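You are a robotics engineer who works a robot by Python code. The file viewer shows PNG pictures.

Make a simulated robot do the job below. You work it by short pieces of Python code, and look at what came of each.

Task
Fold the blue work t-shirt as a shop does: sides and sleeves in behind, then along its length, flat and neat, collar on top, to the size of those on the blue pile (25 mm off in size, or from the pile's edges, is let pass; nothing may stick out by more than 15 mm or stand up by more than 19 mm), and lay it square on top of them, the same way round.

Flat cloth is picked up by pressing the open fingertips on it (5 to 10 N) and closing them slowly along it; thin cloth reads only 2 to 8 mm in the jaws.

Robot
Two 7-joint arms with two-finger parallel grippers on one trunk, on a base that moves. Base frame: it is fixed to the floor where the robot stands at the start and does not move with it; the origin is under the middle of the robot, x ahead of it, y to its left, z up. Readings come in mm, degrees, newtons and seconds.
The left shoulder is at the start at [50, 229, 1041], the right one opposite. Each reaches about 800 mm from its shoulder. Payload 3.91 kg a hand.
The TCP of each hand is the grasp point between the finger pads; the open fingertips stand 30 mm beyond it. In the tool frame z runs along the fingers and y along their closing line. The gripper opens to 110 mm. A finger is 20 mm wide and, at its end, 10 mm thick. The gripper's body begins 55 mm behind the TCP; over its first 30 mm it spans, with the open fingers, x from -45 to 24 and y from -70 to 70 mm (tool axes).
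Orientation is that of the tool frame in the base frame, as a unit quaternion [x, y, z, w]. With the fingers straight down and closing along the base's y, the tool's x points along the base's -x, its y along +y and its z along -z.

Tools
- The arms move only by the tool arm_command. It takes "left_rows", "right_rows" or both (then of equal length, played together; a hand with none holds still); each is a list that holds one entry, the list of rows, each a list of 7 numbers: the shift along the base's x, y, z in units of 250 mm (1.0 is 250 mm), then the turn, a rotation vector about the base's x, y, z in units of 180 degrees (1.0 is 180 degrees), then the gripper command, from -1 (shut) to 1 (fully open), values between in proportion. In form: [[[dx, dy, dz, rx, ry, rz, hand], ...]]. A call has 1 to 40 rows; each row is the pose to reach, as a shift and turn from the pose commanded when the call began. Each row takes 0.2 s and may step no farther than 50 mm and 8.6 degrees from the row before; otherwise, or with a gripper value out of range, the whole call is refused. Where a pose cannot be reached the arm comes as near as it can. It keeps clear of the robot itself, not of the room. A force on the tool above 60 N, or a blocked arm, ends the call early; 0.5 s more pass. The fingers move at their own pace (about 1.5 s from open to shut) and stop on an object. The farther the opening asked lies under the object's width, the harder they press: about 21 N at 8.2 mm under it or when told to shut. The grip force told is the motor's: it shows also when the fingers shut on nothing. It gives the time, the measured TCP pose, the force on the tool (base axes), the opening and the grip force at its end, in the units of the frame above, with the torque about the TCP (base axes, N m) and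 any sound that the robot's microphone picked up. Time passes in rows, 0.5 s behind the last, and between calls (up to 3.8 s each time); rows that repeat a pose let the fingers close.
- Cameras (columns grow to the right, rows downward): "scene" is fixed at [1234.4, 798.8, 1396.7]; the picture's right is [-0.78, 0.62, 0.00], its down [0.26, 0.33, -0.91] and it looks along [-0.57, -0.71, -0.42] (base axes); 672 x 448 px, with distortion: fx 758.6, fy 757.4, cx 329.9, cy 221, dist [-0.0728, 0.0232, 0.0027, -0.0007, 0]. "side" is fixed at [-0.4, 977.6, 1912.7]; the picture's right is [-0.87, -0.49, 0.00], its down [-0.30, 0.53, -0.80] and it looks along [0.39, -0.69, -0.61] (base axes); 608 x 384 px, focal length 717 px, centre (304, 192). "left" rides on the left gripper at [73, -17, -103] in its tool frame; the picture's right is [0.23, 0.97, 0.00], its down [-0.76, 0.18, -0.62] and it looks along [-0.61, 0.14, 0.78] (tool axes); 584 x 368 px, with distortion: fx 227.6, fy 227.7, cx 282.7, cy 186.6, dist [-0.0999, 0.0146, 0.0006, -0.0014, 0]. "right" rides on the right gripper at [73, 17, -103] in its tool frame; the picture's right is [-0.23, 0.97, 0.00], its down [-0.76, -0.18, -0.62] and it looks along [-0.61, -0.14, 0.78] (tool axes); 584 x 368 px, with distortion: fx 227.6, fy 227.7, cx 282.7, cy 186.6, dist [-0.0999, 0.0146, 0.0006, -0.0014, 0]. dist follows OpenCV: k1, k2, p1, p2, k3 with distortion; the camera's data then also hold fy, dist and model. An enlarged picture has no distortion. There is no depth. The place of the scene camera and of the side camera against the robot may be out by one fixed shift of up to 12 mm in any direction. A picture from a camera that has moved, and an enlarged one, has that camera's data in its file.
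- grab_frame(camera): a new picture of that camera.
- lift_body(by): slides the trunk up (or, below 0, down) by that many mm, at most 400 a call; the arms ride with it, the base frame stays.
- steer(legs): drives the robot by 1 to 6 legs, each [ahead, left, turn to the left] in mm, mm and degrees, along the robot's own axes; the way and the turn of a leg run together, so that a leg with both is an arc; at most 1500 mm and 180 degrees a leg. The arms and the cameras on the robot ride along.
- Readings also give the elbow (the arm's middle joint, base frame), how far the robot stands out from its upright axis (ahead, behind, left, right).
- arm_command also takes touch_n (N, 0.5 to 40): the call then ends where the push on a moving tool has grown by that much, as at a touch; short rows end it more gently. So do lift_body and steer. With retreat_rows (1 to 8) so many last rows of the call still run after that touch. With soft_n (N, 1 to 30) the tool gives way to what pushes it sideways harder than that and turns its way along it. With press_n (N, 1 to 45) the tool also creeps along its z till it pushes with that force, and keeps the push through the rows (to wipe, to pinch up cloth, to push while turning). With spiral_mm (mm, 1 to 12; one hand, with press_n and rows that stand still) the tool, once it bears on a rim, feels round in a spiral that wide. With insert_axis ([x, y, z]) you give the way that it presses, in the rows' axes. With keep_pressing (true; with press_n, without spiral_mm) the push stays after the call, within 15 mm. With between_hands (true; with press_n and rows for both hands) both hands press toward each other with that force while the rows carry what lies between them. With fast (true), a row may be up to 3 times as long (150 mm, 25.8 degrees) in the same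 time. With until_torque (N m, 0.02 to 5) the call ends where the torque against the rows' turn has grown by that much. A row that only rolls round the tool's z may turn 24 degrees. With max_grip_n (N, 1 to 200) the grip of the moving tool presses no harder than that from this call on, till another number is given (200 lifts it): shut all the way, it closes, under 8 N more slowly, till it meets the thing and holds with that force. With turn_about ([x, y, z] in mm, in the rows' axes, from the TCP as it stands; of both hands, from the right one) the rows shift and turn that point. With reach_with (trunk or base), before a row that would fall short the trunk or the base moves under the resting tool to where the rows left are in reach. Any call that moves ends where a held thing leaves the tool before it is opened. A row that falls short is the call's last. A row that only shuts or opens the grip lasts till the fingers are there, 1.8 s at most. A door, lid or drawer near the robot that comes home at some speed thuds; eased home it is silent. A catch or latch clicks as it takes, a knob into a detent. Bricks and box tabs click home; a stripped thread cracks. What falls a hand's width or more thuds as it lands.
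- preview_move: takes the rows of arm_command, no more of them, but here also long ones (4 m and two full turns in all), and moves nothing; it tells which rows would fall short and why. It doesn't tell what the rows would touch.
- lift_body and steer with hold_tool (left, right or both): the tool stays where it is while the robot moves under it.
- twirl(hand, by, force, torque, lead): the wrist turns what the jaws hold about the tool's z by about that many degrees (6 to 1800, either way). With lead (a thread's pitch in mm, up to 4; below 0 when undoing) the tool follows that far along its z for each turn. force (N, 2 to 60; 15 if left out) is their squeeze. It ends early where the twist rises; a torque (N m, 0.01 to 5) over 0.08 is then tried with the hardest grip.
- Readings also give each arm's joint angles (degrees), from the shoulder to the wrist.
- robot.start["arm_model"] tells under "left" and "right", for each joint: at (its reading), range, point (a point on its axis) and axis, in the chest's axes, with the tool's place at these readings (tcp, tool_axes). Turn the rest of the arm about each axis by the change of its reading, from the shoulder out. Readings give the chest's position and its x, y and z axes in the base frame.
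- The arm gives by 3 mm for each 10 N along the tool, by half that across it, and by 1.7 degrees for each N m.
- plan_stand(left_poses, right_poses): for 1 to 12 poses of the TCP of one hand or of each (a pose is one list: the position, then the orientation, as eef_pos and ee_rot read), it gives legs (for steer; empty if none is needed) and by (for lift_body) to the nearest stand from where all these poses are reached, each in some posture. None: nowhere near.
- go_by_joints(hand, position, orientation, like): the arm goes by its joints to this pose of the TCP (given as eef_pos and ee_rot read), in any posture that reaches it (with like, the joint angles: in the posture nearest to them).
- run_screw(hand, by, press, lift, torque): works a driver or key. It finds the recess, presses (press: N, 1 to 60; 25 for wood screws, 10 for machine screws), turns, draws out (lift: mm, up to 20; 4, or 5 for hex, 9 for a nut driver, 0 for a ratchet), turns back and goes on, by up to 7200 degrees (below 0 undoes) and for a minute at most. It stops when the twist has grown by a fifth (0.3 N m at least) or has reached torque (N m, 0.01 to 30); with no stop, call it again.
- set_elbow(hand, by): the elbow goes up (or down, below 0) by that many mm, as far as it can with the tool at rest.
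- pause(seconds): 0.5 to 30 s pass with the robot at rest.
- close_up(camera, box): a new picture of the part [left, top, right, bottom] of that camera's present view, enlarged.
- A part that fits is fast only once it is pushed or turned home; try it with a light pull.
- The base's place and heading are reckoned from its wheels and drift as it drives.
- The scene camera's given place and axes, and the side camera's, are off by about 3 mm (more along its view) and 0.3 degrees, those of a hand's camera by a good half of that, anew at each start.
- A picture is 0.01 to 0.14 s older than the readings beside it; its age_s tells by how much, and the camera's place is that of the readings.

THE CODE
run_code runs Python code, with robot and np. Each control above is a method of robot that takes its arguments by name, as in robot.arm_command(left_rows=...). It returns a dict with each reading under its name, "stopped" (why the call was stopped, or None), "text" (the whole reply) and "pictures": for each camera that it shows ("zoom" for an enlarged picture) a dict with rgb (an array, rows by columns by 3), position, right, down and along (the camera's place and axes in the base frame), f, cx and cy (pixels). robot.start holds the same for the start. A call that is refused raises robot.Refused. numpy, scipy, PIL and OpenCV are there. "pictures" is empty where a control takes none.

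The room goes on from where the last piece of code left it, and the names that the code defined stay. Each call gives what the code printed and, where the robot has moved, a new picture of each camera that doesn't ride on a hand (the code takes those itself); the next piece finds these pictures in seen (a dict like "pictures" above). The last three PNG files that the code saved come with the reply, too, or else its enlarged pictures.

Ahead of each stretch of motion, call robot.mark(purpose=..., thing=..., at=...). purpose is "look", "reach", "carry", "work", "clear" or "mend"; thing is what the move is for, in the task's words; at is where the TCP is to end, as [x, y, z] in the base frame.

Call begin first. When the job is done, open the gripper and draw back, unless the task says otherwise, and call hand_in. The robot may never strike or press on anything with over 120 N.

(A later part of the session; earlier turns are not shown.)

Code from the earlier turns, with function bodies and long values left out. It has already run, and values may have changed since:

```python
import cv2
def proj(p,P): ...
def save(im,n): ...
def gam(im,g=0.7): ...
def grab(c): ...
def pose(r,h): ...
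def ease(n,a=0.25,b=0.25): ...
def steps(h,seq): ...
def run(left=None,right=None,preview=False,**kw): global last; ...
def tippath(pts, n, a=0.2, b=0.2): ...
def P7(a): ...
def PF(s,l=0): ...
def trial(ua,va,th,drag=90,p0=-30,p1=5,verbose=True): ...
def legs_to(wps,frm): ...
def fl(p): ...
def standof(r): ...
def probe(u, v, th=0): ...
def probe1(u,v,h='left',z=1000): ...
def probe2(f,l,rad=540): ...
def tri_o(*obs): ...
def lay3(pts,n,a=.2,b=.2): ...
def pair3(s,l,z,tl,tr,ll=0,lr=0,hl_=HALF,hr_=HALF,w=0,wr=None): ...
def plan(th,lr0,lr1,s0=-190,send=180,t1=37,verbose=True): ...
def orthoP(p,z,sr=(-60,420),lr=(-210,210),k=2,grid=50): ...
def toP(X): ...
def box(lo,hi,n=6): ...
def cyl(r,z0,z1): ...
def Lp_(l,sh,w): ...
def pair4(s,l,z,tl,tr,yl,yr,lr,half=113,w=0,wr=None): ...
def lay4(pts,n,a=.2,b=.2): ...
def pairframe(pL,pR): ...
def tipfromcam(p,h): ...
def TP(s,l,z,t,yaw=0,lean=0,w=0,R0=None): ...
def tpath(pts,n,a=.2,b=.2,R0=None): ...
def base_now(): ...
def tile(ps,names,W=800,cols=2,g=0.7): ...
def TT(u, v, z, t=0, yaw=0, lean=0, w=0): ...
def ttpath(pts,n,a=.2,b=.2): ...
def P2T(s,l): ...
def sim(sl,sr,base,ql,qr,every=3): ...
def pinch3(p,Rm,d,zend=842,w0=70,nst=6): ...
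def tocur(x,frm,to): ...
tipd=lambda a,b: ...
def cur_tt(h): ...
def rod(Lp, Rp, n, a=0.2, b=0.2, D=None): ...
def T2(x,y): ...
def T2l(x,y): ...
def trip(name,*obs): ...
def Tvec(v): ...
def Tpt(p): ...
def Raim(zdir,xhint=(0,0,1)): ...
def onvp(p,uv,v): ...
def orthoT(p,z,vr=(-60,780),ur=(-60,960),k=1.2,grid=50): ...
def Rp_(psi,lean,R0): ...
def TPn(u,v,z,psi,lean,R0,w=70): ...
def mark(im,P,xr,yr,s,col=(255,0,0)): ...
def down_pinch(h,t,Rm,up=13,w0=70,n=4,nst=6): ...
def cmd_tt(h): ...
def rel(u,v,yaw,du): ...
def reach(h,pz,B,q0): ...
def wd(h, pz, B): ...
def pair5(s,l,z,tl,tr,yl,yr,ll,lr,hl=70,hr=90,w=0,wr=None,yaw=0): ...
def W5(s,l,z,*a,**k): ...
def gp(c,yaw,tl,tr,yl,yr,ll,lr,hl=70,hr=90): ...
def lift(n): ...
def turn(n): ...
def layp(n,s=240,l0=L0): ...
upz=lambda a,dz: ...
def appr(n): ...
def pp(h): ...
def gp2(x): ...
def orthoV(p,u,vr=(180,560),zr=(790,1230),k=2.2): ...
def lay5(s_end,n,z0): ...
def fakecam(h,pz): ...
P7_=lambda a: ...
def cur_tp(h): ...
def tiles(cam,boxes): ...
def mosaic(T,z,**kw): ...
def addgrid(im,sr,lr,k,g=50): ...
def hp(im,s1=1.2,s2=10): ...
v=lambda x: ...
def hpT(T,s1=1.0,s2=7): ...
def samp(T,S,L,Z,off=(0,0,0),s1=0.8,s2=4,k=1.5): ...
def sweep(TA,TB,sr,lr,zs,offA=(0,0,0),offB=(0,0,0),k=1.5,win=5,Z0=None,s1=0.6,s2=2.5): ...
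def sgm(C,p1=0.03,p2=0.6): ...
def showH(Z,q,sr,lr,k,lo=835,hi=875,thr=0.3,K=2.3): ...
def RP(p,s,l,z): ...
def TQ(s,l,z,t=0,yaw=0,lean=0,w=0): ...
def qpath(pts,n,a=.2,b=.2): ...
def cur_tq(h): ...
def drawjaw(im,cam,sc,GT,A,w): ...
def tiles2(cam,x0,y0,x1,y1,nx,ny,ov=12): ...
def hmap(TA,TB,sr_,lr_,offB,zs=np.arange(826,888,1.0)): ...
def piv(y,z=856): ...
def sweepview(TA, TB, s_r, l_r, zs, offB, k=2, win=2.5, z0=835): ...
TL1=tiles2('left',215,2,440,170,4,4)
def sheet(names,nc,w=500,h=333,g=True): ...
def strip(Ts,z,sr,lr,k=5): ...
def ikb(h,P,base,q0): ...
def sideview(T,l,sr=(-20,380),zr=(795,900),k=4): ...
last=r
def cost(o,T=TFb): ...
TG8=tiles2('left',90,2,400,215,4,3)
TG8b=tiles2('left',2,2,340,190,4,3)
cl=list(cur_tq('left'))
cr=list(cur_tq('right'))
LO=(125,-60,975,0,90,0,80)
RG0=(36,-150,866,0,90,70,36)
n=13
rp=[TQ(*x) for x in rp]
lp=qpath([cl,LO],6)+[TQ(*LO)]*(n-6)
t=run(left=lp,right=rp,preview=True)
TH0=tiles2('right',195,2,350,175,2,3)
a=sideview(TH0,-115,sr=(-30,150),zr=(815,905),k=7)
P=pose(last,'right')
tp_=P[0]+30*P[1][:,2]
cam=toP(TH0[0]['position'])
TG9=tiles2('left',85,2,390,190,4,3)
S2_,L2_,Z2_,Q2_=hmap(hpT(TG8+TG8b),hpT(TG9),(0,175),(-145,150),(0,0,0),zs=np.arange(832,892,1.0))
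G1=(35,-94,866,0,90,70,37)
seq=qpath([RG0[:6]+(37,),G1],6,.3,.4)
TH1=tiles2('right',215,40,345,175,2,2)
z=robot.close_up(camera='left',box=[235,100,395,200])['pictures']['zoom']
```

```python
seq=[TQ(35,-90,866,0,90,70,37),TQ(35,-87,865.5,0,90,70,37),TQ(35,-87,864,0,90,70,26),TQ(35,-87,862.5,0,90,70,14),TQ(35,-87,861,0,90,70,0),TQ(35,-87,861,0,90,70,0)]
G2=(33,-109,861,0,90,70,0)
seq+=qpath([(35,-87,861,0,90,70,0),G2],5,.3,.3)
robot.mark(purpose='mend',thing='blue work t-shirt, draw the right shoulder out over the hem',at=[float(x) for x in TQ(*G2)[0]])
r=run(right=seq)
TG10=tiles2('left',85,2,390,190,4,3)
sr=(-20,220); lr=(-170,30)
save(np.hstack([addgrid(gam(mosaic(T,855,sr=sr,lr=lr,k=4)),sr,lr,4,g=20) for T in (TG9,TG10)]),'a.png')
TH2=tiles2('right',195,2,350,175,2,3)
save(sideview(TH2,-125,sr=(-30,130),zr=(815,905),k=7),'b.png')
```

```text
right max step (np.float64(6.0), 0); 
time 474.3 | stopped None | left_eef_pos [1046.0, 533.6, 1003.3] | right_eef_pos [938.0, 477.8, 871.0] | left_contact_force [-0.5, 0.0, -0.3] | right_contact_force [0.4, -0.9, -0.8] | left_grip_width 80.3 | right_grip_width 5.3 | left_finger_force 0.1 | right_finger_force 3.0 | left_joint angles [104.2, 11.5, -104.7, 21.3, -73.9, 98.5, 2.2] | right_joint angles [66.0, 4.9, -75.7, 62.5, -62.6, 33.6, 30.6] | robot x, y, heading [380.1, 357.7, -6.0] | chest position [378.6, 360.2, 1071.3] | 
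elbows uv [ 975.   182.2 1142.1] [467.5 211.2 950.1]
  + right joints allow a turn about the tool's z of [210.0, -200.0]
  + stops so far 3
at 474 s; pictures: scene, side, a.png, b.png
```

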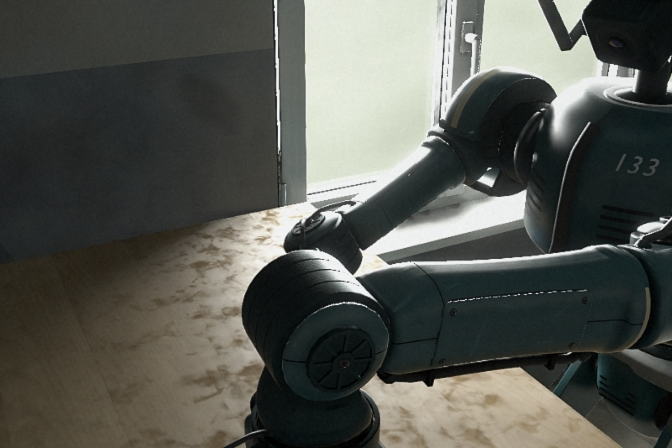

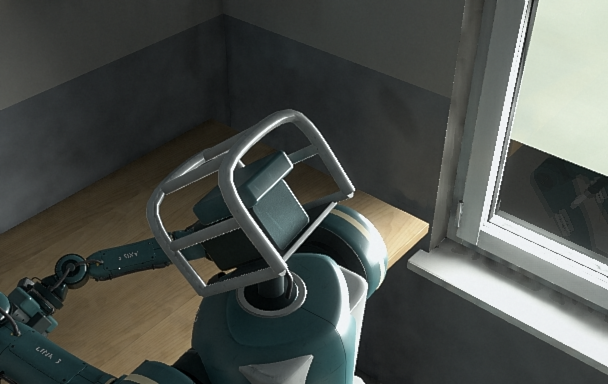

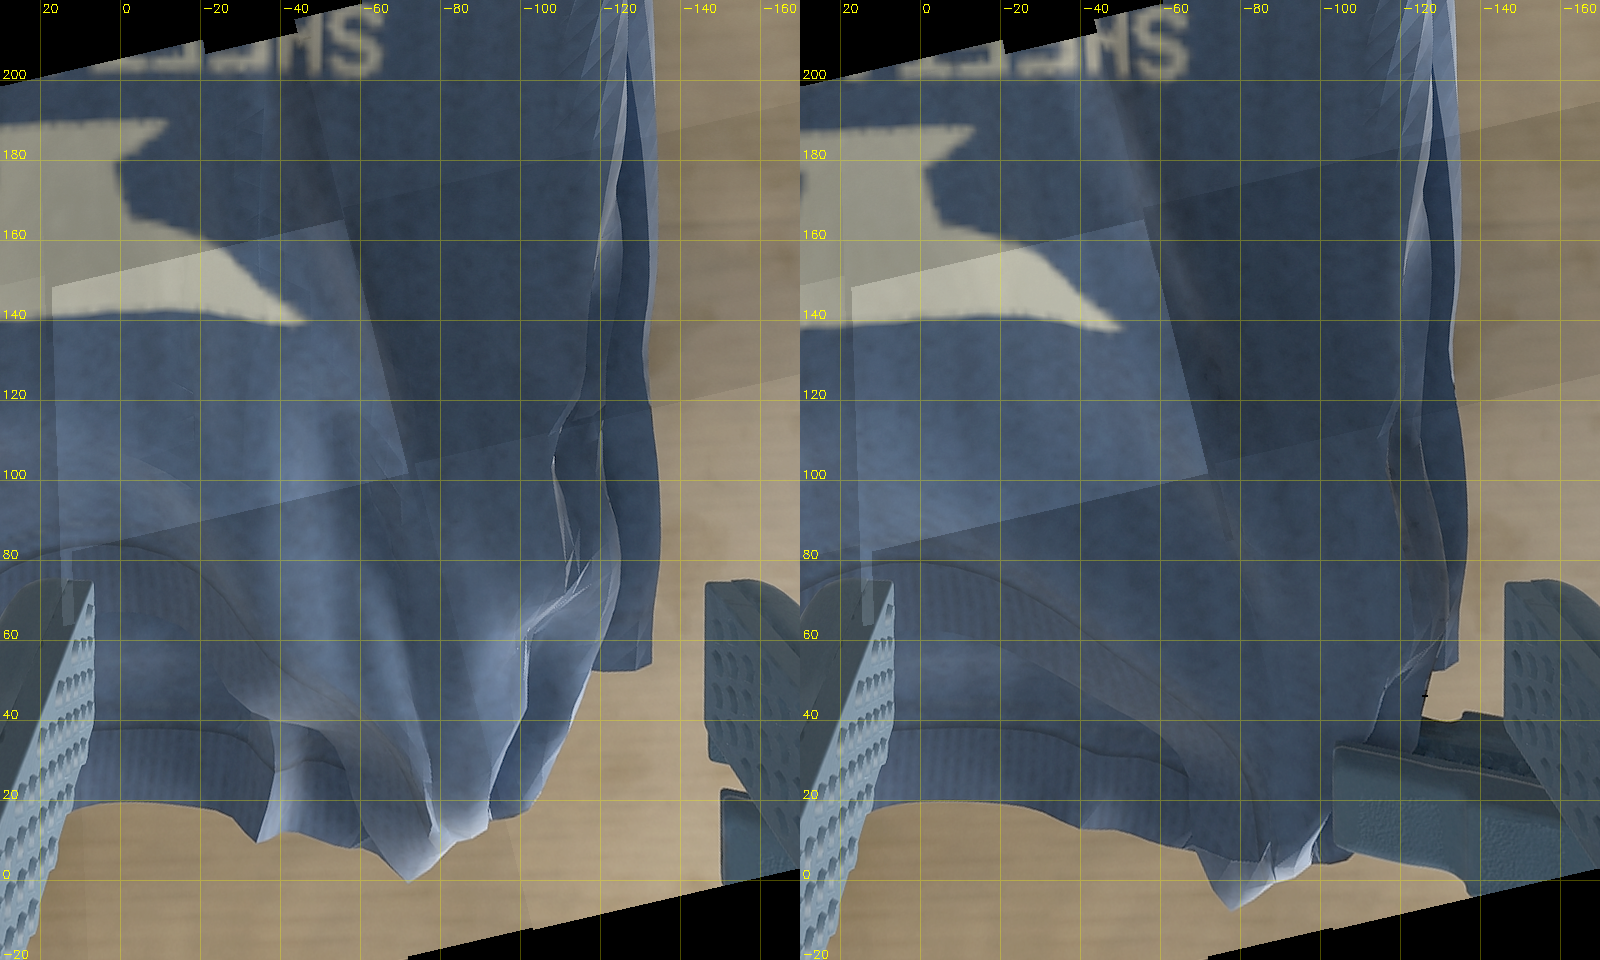

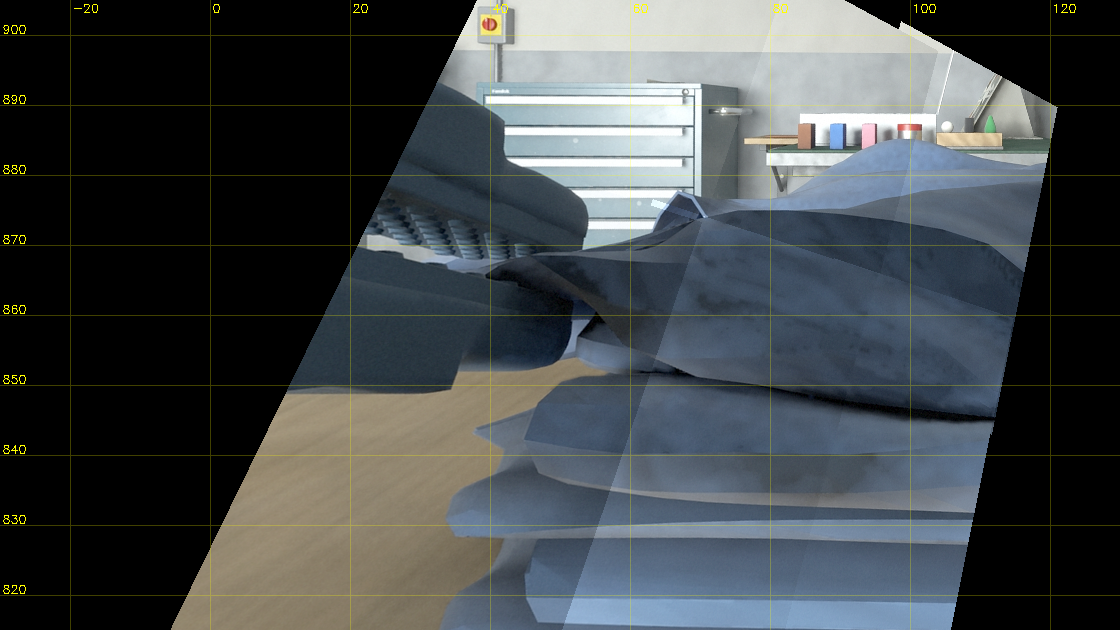

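```python
seq=[TQ(34,-111,860,0,90,70,0),TQ(35,-113.5,857,0,90,70,0),TQ(35,-113.5,858,0,90,70,14),TQ(35,-113.5,861,0,90,70,26),TQ(35,-113.5,862,0,90,70,28)]
OUT=(-25,-150,866,0,90,70,40)
seq+=qpath([(35,-113.5,862,0,90,70,28),(12,-120,862,0,90,70,30),OUT],6,.4,.3)
robot.mark(purpose='clear',thing='blue work t-shirt, right shoulder',at=[float(x) for x in TQ(*OUT)[0]])
r=run(right=seq)
TG11=tiles2('left',85,2,390,190,4,3)
sr=(-20,220); lr=(-170,170)
save(addgrid(gam(mosaic(TG11,855,sr=sr,lr=lr,k=4)),sr,lr,4,g=20),'a.png')
pr=grab('right'); save(cv2.resize(np.rot90(gam(pr['rgb']),-1).copy(),None,fx=2,fy=2,interpolation=cv2.INTER_CUBIC),'c.png')
```

```text
right max step (np.float64(18.0), 0); 
time 476.9 | stopped None | left_eef_pos [1045.9, 533.6, 1003.3] | right_eef_pos [871.7, 450.7, 876.0] | left_contact_force [-0.7, 0.1, -0.3] | right_contact_force [0.3, -1.0, -0.7] | left_grip_width 80.3 | right_grip_width 39.0 | left_finger_force 0.1 | right_finger_force 0.0 | left_joint angles [104.2, 11.5, -104.7, 21.3, -73.9, 98.5, 2.2] | right_joint angles [69.1, 18.2, -85.8, 86.9, -70.5, 21.4, 47.9] | robot x, y, heading [380.1, 357.7, -6.0] | chest position [378.6, 360.2, 1071.3] | 
elbows uv [ 975.   182.2 1142.1] [396.5 213.  964.9]
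  + right joints allow a turn about the tool's z of [230.0, -220.0]
  + stops so far 3
at 477 s; pictures: scene, side, a.png, c.png
```

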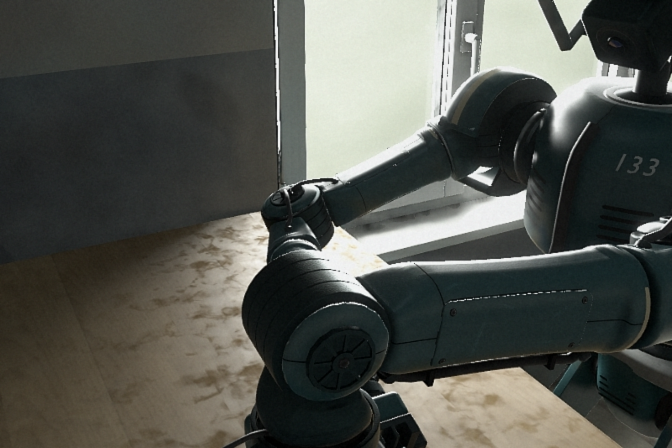

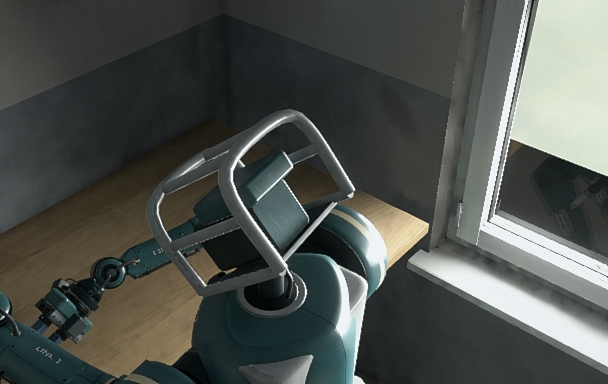

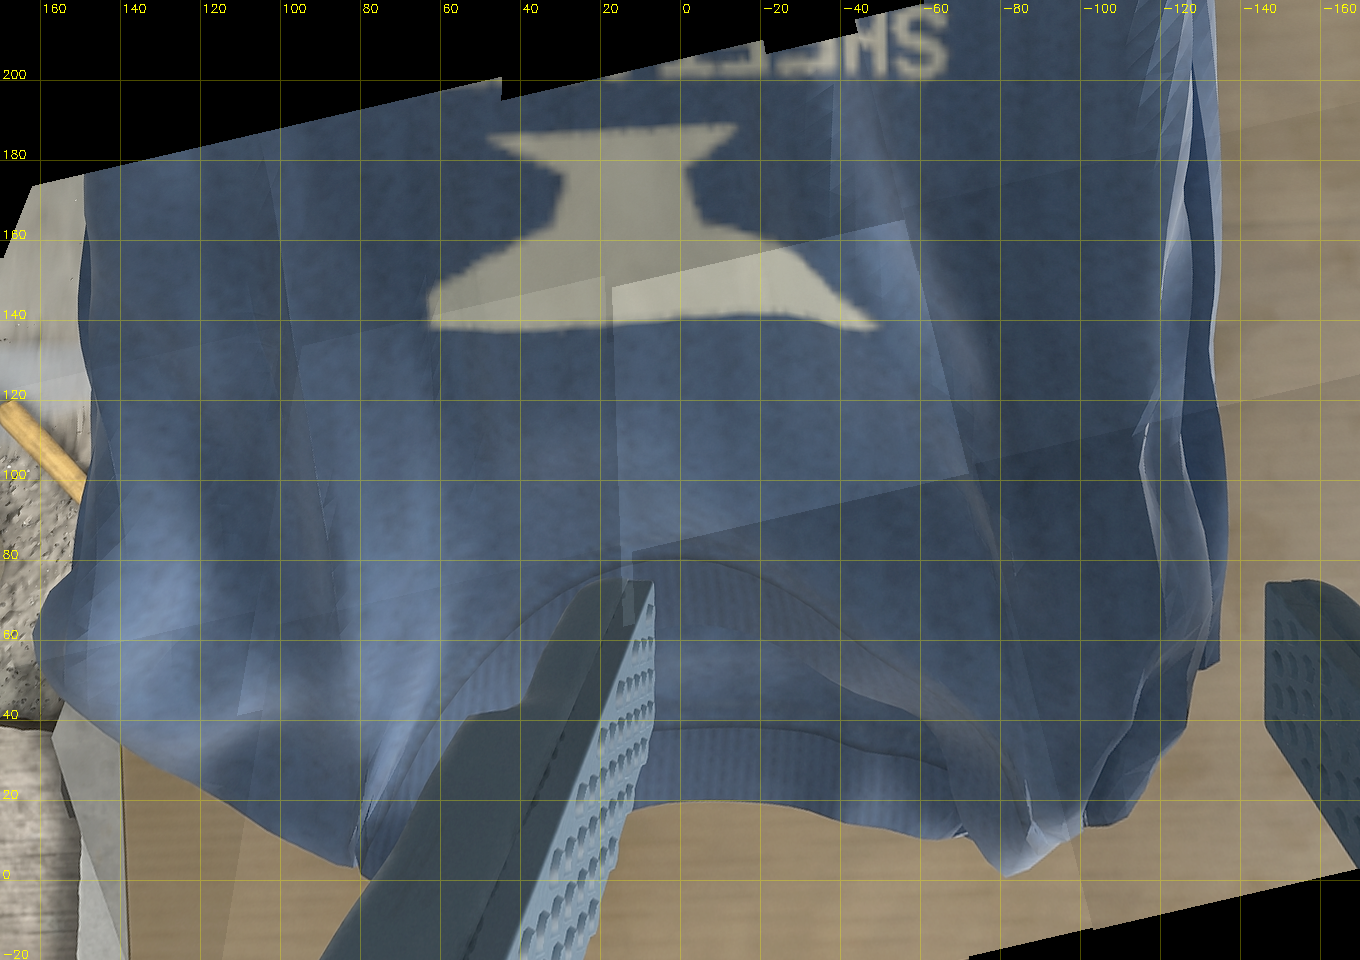

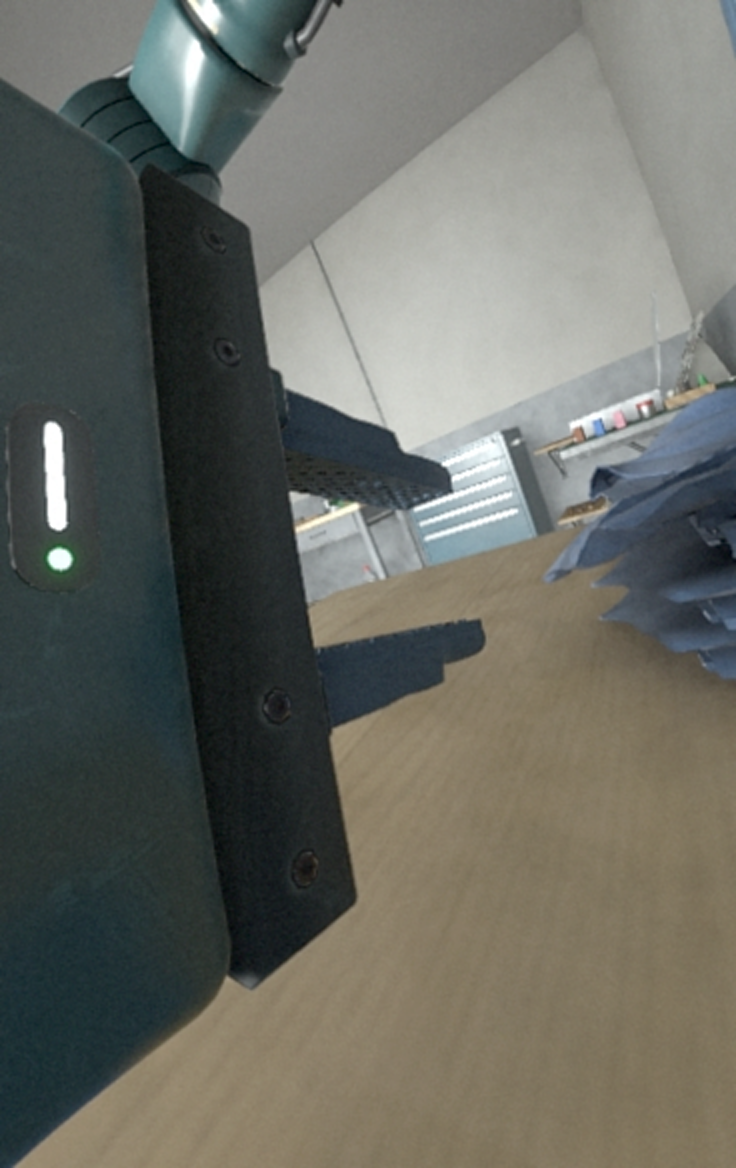

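```python
pts=np.array([np.r_[PF(s,l),z] for s,l,z in((55,158,850),(55,-140,850),(365,135,860),(365,-135,860),(0,0,840))])
cl=list(cur_tq('left')); cr=list(cur_tq('right'))
for q in [(110,10,1075,36,90,0,110),(100,10,1100,38,90,0,110),(10,10,1110,46,90,0,110),(0,10,1120,44,90,0,110),(90,10,1110,34,90,0,110)]:
    P=TQ(*q); c=fakecam('left',P)
    tips=np.array([P[0]+30*P[1][:,2]+sg*(q[6]/2)*P[1][:,1] for sg in(1,-1)])
    qq,e,el,d=ikb('left',P,base_now(),np.array(last['left_joint angles']))
    print(q,np.round(toP(c['position'])),np.round(proj(c,pts)).astype(int).tolist(),'tips',np.round(proj(c,tips)).astype(int).tolist(),qq.round(),round(e,1),el)
```

```text
(110, 10, 1075, 36, 90, 0, 110) [  91.   27. 1226.] [[167, 181], [342, 212], [218, -5], [373, 39], [258, 229]] tips [[358, 167], [199, 134]] [116.  49. -97.  76. -89.  73.  22.] 0.0 [1142.   66. 1164.]
(100, 10, 1100, 38, 90, 0, 110) [  76.   27. 1250.] [[172, 180], [337, 209], [221, 9], [364, 48], [257, 226]] tips [[358, 167], [199, 134]] [118.  50. -95.  78. -90.  74.  23.] 0.0 [1147.   57. 1170.]
(10, 10, 1110, 46, 90, 0, 110) [ -35.   27. 1255.] [[180, 150], [340, 181], [230, 7], [355, 41], [263, 197]] tips [[358, 167], [199, 134]] [119.  68. -89. 106. -96.  75.  33.] 0.0 [1196.  -22. 1136.]
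(0, 10, 1120, 44, 90, 0, 110) [ -40.   27. 1266.] [[184, 141], [339, 172], [232, -2], [356, 33], [264, 187]] tips [[358, 167], [199, 134]] [121.  68. -88. 105. -93.  78.  32.] 0.0 [1195.  -22. 1141.]
(90, 10, 1110, 34, 90, 0, 110) [  76.   27. 1261.] [[177, 164], [338, 194], [224, -9], [368, 32], [260, 209]] tips [[358, 167], [199, 134]] [120.  48. -96.  75. -87.  79.  21.] 0.0 [1140.   60. 1180.]
at 477 s; pictures: none, as the robot has not moved
```

```python
LA_=(110,10,1090,38,90,0,8)
RB=(-50,-270,1010,10,90,50,110)
n=8
lp=qpath([cl,LA_],n); rp=qpath([cr,(-40,-205,915,3,90,64,70),RB],n)
t=run(left=lp,right=rp,preview=True)
if 'short' not in t:
    robot.mark(purpose='clear',thing='blue work t-shirt on the pile',at=[float(x) for x in TQ(*LA_)[0]])
    r=run(left=lp,right=rp)
    pl=grab('left'); save(cv2.resize(gam(pl['rgb']),None,fx=2.5,fy=2.5,interpolation=cv2.INTER_CUBIC),'b.png')
    TK1=tiles2('left',160,2,385,232,3,5)
    sr=(-30,390); lr=(-180,190)
    save(addgrid(gam(mosaic(TK1,855,sr=sr,lr=lr,k=3)),sr,lr,3,g=50),'a.png'); print(toP(TK1[0]['position']))
```

```text
left max step (np.float64(20.9), np.float64(5.8)); right max step (np.float64(30.3), np.float64(4.2)); every row is in reach
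left max step (np.float64(20.9), np.float64(5.8)); right max step (np.float64(30.3), np.float64(4.2)); 
time 478.9 | stopped None | left_eef_pos [1028.7, 610.1, 1112.1] | right_eef_pos [817.9, 345.5, 1029.3] | left_contact_force [-0.2, 0.3, -0.2] | right_contact_force [0.3, -1.1, -0.7] | left_grip_width 7.3 | right_grip_width 109.7 | left_finger_force 0.0 | right_finger_force 0.1 | left_joint angles [119.4, 49.3, -100.7, 77.3, -87.9, 69.7, 22.1] | right_joint angles [105.9, 35.9, -93.8, 111.4, -76.7, 39.9, 78.0] | robot x, y, heading [380.1, 357.7, -6.0] | chest position [378.6, 360.3, 1071.3] | 
elbows uv [1143.7   58.8 1174.9] [ 307.   191.6 1141.9]
  + left joints allow a turn about the tool's z of [190.0, -150.0]
  + right joints allow a turn about the tool's z of [190.0, -250.0]
  + stops so far 3
[  84.3   29.  1237.6]
at 479 s; pictures: scene, side, b.png, a.png
```

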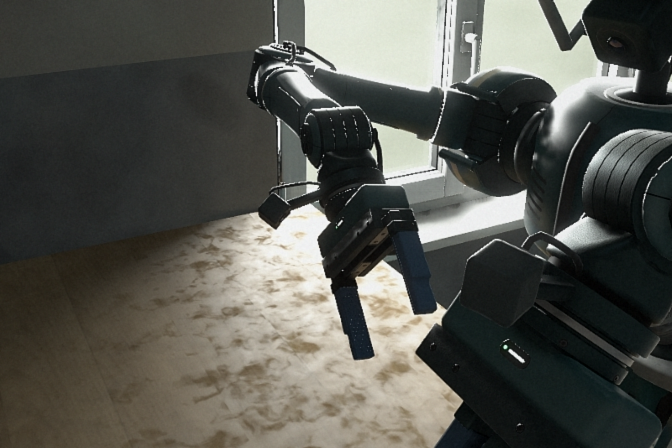

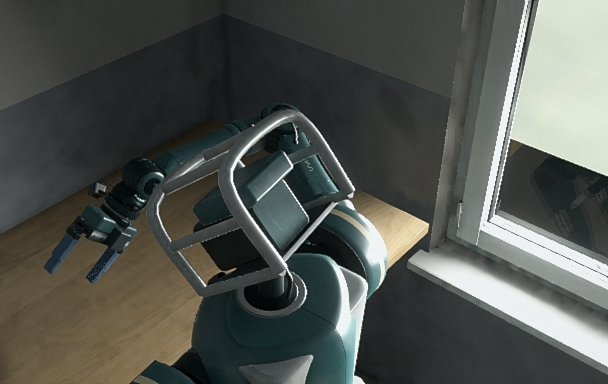

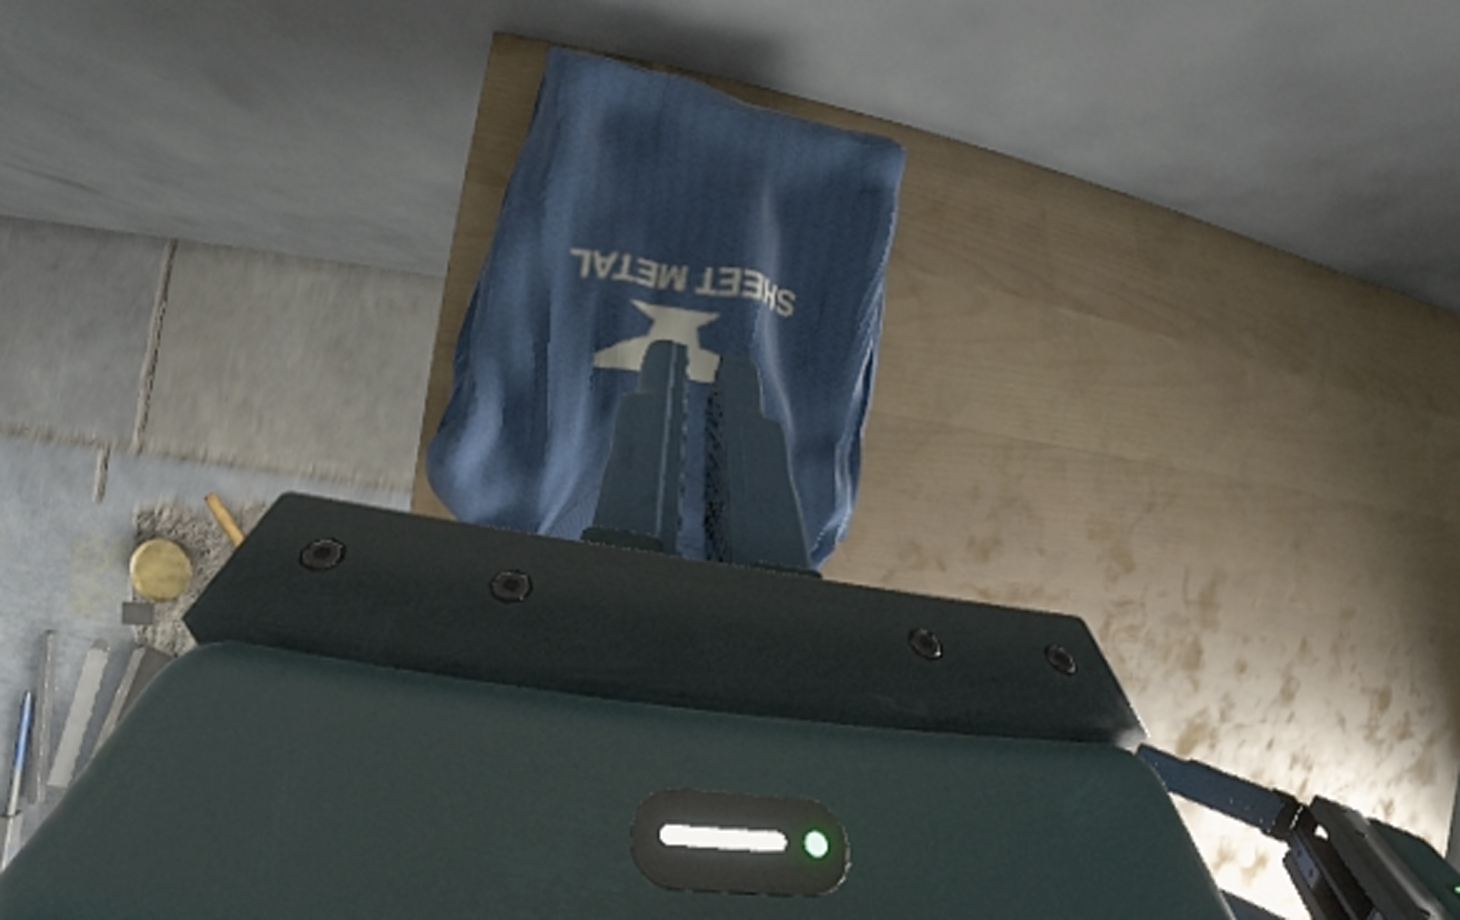

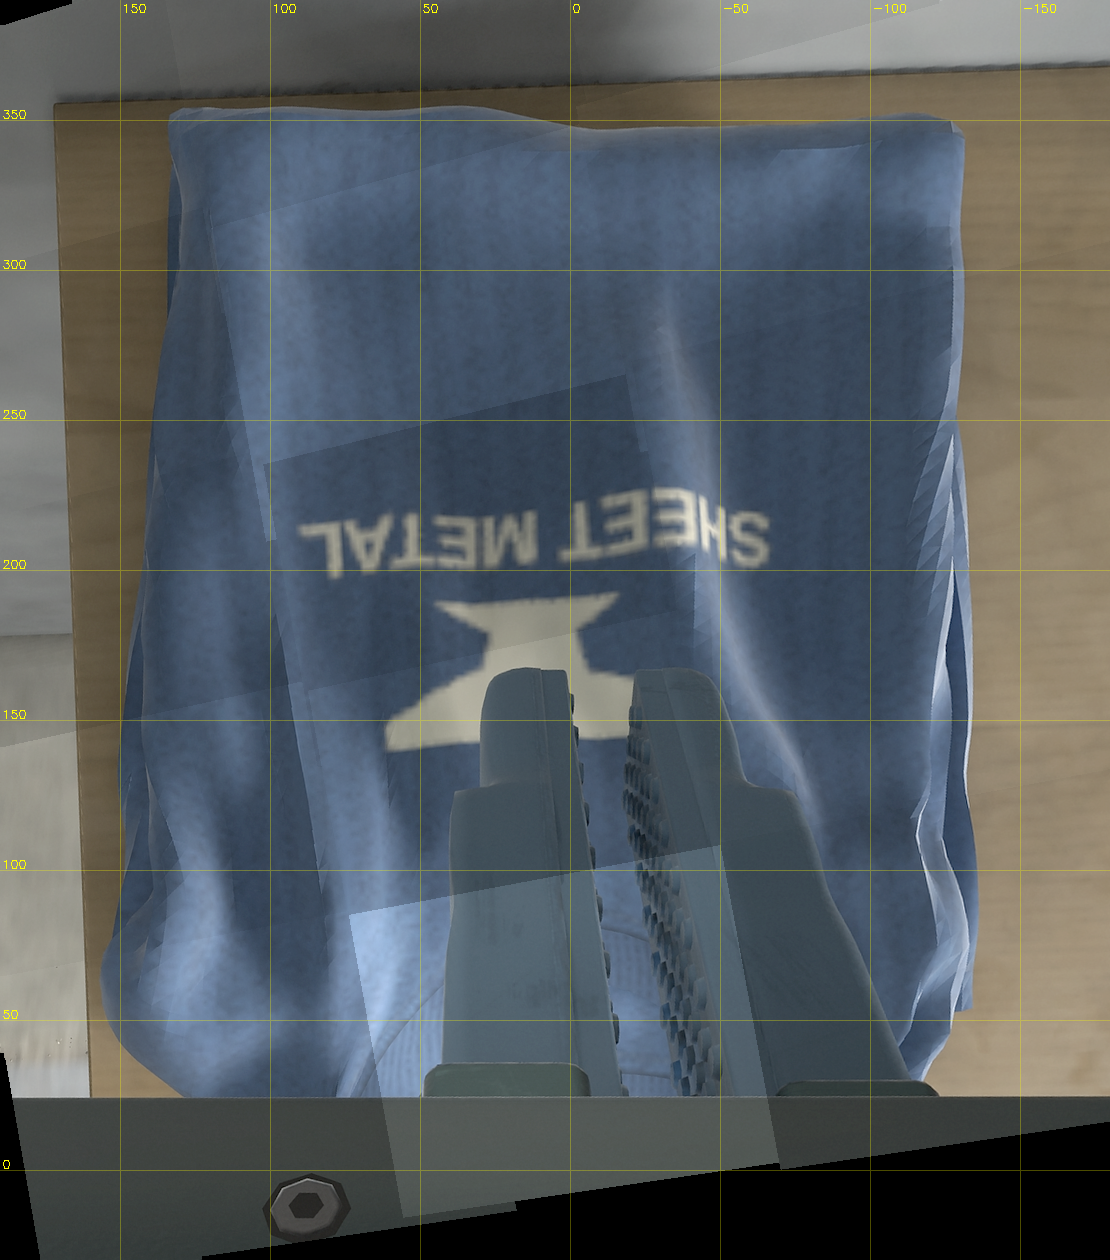

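```python
LB_=(-10,25,1110,47,90,0,110)
lp=qpath([LA_,LB_],7)
t=run(left=lp,preview=True)
if 'short' not in t:
    robot.mark(purpose='clear',thing='blue work t-shirt on the pile',at=[float(x) for x in TQ(*LB_)[0]])
    r=run(left=lp)
    pl=grab('left'); save(cv2.resize(gam(pl['rgb']),None,fx=2.5,fy=2.5,interpolation=cv2.INTER_CUBIC),'b.png')
    TK2=tiles2('left',175,2,380,205,3,5)
    sr=(-30,390); lr=(-180,190)
    save(addgrid(gam(mosaic(TK2,855,sr=sr,lr=lr,k=3)),sr,lr,3,g=50),'a.png'); print(toP(TK2[0]['position']))
```

```text
left max step (np.float64(22.0), np.float64(1.6)); every row is in reach
left max step (np.float64(22.0), np.float64(1.6)); 
time 480.7 | stopped None | left_eef_pos [911.2, 652.4, 1128.6] | right_eef_pos [818.2, 345.8, 1029.1] | left_contact_force [-0.4, 0.0, -0.6] | right_contact_force [0.1, -1.0, -0.7] | left_grip_width 110.0 | right_grip_width 109.7 | left_finger_force 0.0 | right_finger_force 0.0 | left_joint angles [128.1, 73.7, -98.4, 109.2, -93.8, 71.8, 30.9] | right_joint angles [105.7, 35.9, -93.7, 111.3, -76.7, 39.8, 77.9] | robot x, y, heading [380.1, 357.7, -6.0] | chest position [378.6, 360.2, 1071.5] | 
elbows uv [1204.8  -53.  1135.2] [ 306.9  192.4 1141.9]
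  + left joints allow a turn about the tool's z of [200.0, -140.0]
  + stops so far 3
[ -58.8   44.  1251.7]
at 481 s; pictures: scene, side, b.png, a.png
```

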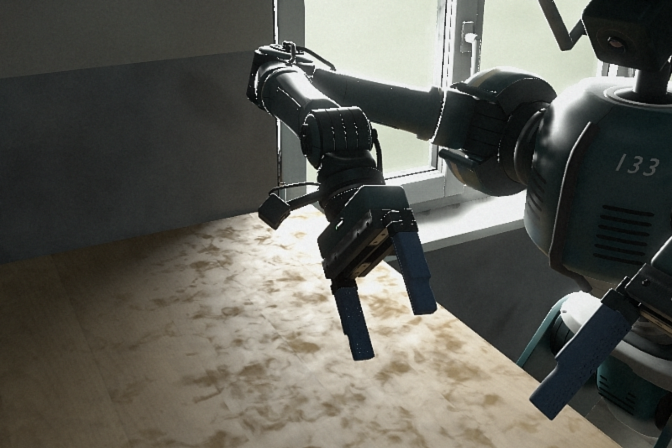

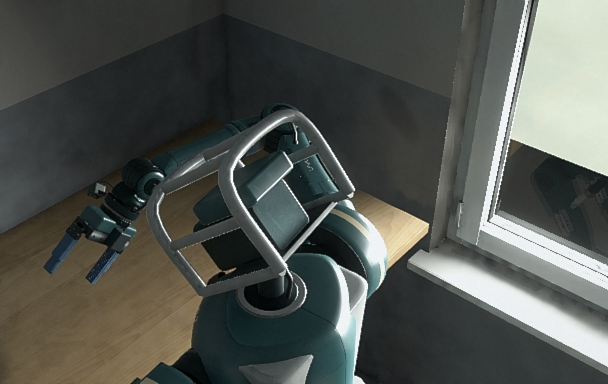

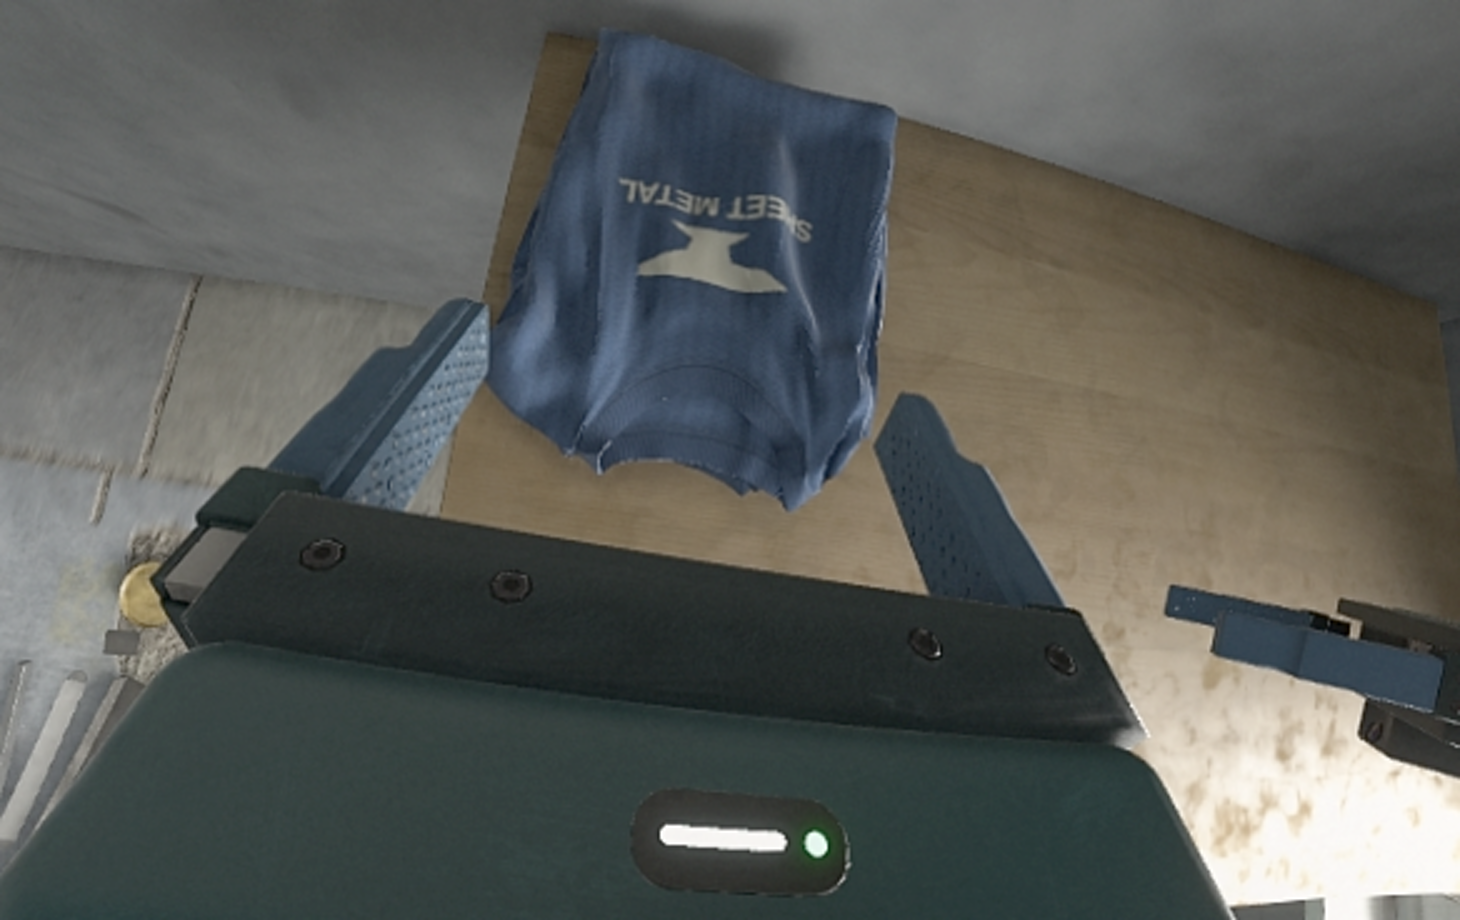

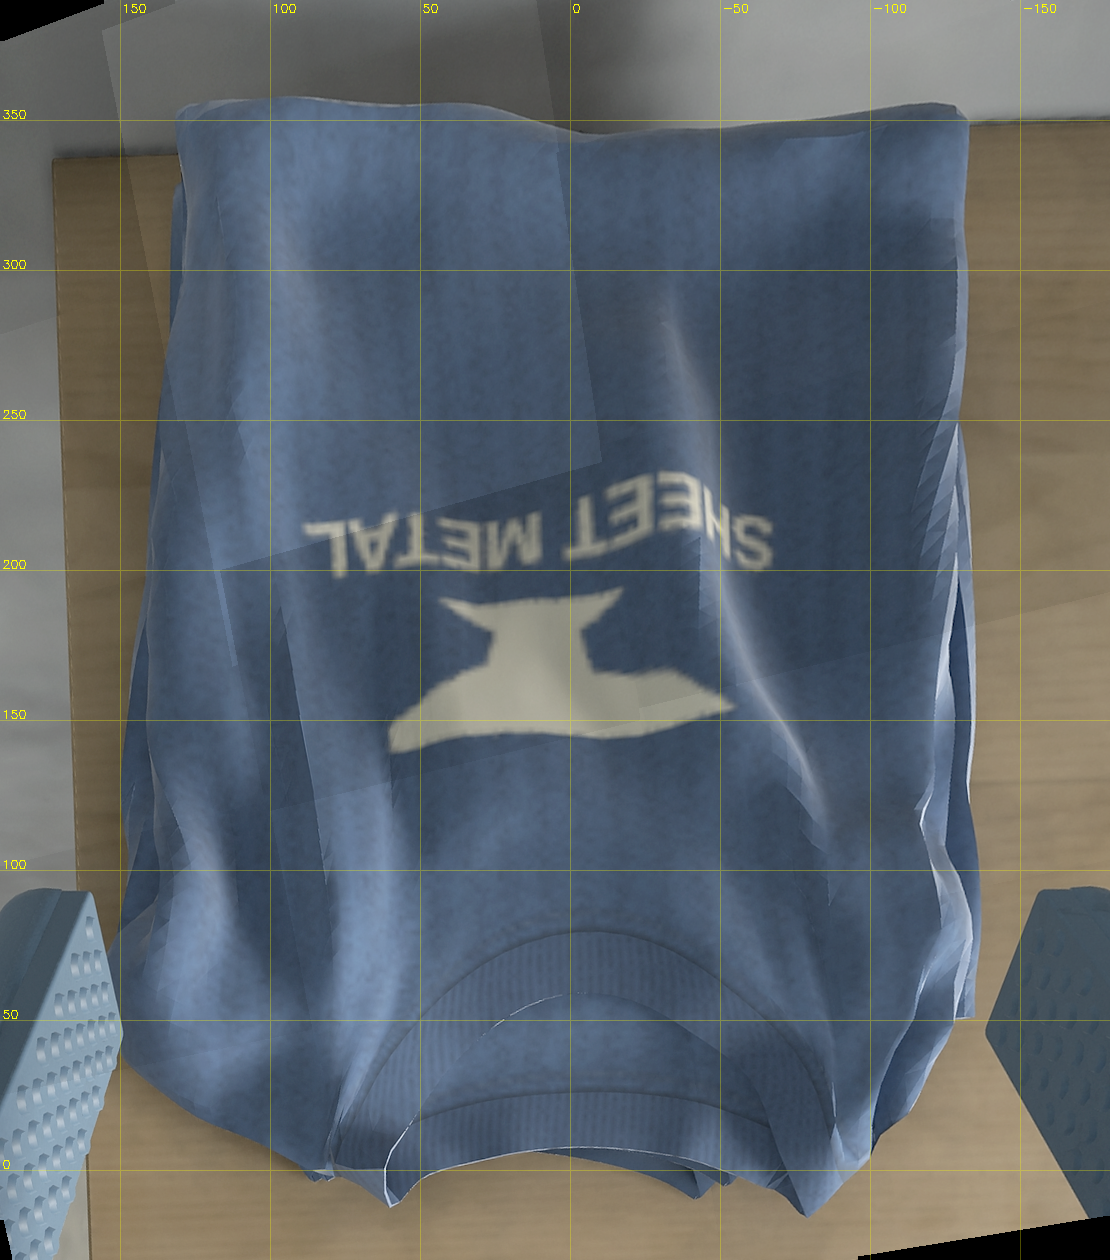

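```python
K1,K2,K3=hpT(TK1),hpT(TK2),hpT(TG11)
zs=np.arange(840,880,1.5)
def bestoff(A,B,sr,lr,rng):
    out=[]
    for dl in rng:
        _,_,C=sweep(A,B,sr,lr,zs,offB=(0,dl,0),k=1.5,win=5); out.append((float(C.max(0).mean()),dl))
    return max(out)
o1=bestoff(K2,K1,(175,320),(-110,110),np.arange(-2,2.1,.5)); o2=bestoff(K2,K3,(85,170),(-110,110),np.arange(-1,7.1,.5)); print(o1,o2)
sr=(-10,365); lr=(-145,160)
Sa,La,Za,Qa=hmap(K2,K1,sr,lr,(0,o1[1],0),zs=np.arange(830,888,1.0))
Sb,Lb,Zb,Qb=hmap(K2,K3,sr,lr,(0,o2[1],0),zs=np.arange(830,888,1.0))
save(np.hstack([showH(Za,Qa,sr,lr,1.5,lo=840,hi=880,thr=0.45,K=2.8),showH(Zb,Qb,sr,lr,1.5,lo=840,hi=880,thr=0.4,K=2.8)]),'a.png')
```

```text
(0.8875439167022705, np.float64(1.5)) (0.5955714583396912, np.float64(1.0))
at 481 s; pictures: a.png
```

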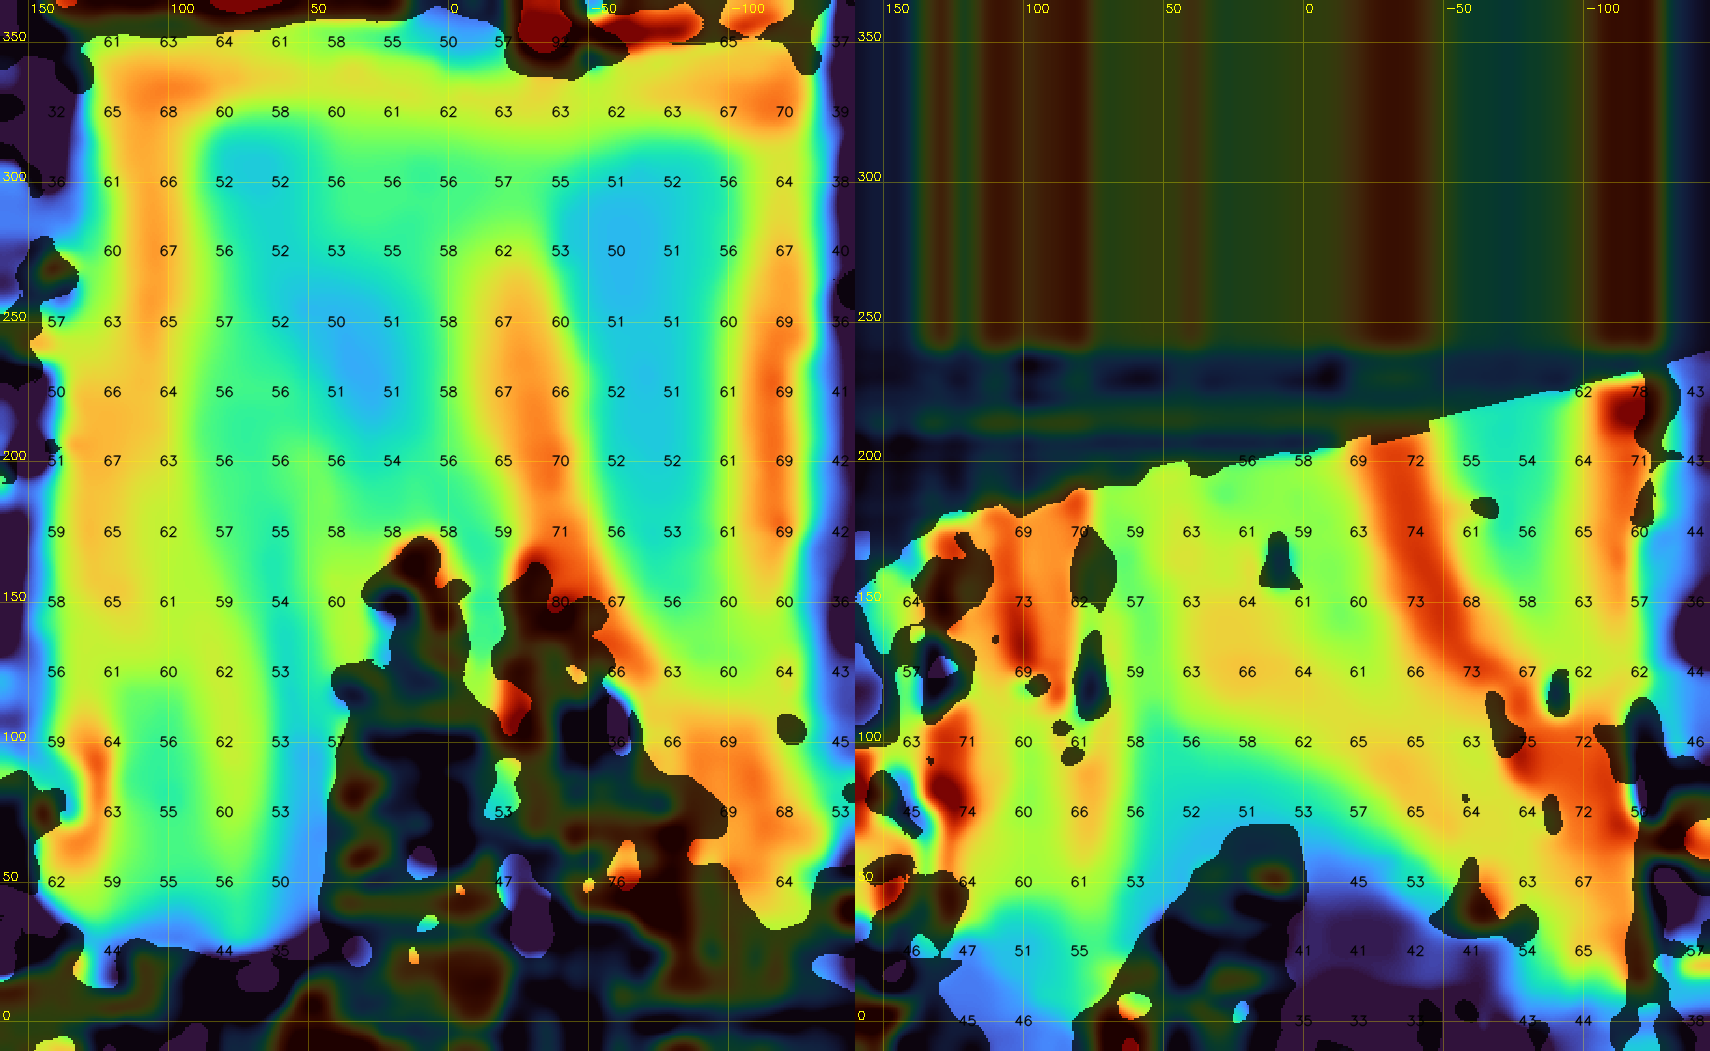

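```python
save(np.vstack([strip([TK1],850,(20,360),(110,170),4.5),strip([TK2],850,(20,360),(110,170),4.5),strip([TL1],850,(20,360),(110,170),4.5),strip([TK1],850,(20,360),(-155,-100),4.5)]),'a.png')
m=(Qa>0.55)&(Sa>60)&(Sa<340)&(La>-128)&(La<135)&~((Sa<180)&(La<45)&(La>-80))
print(np.percentile(Za[m],[5,50,95,99,100]).round(1))
TM=tiles2('right',60,2,400,200,2,1)
pr=grab('right'); save(cv2.resize(np.rot90(gam(pr['rgb']),-1).copy(),None,fx=2,fy=2,interpolation=cv2.INTER_CUBIC),'c.png')
```

```text
[850.7 858.5 868.8 870.4 872.2]
at 481 s; pictures: a.png, c.png
```

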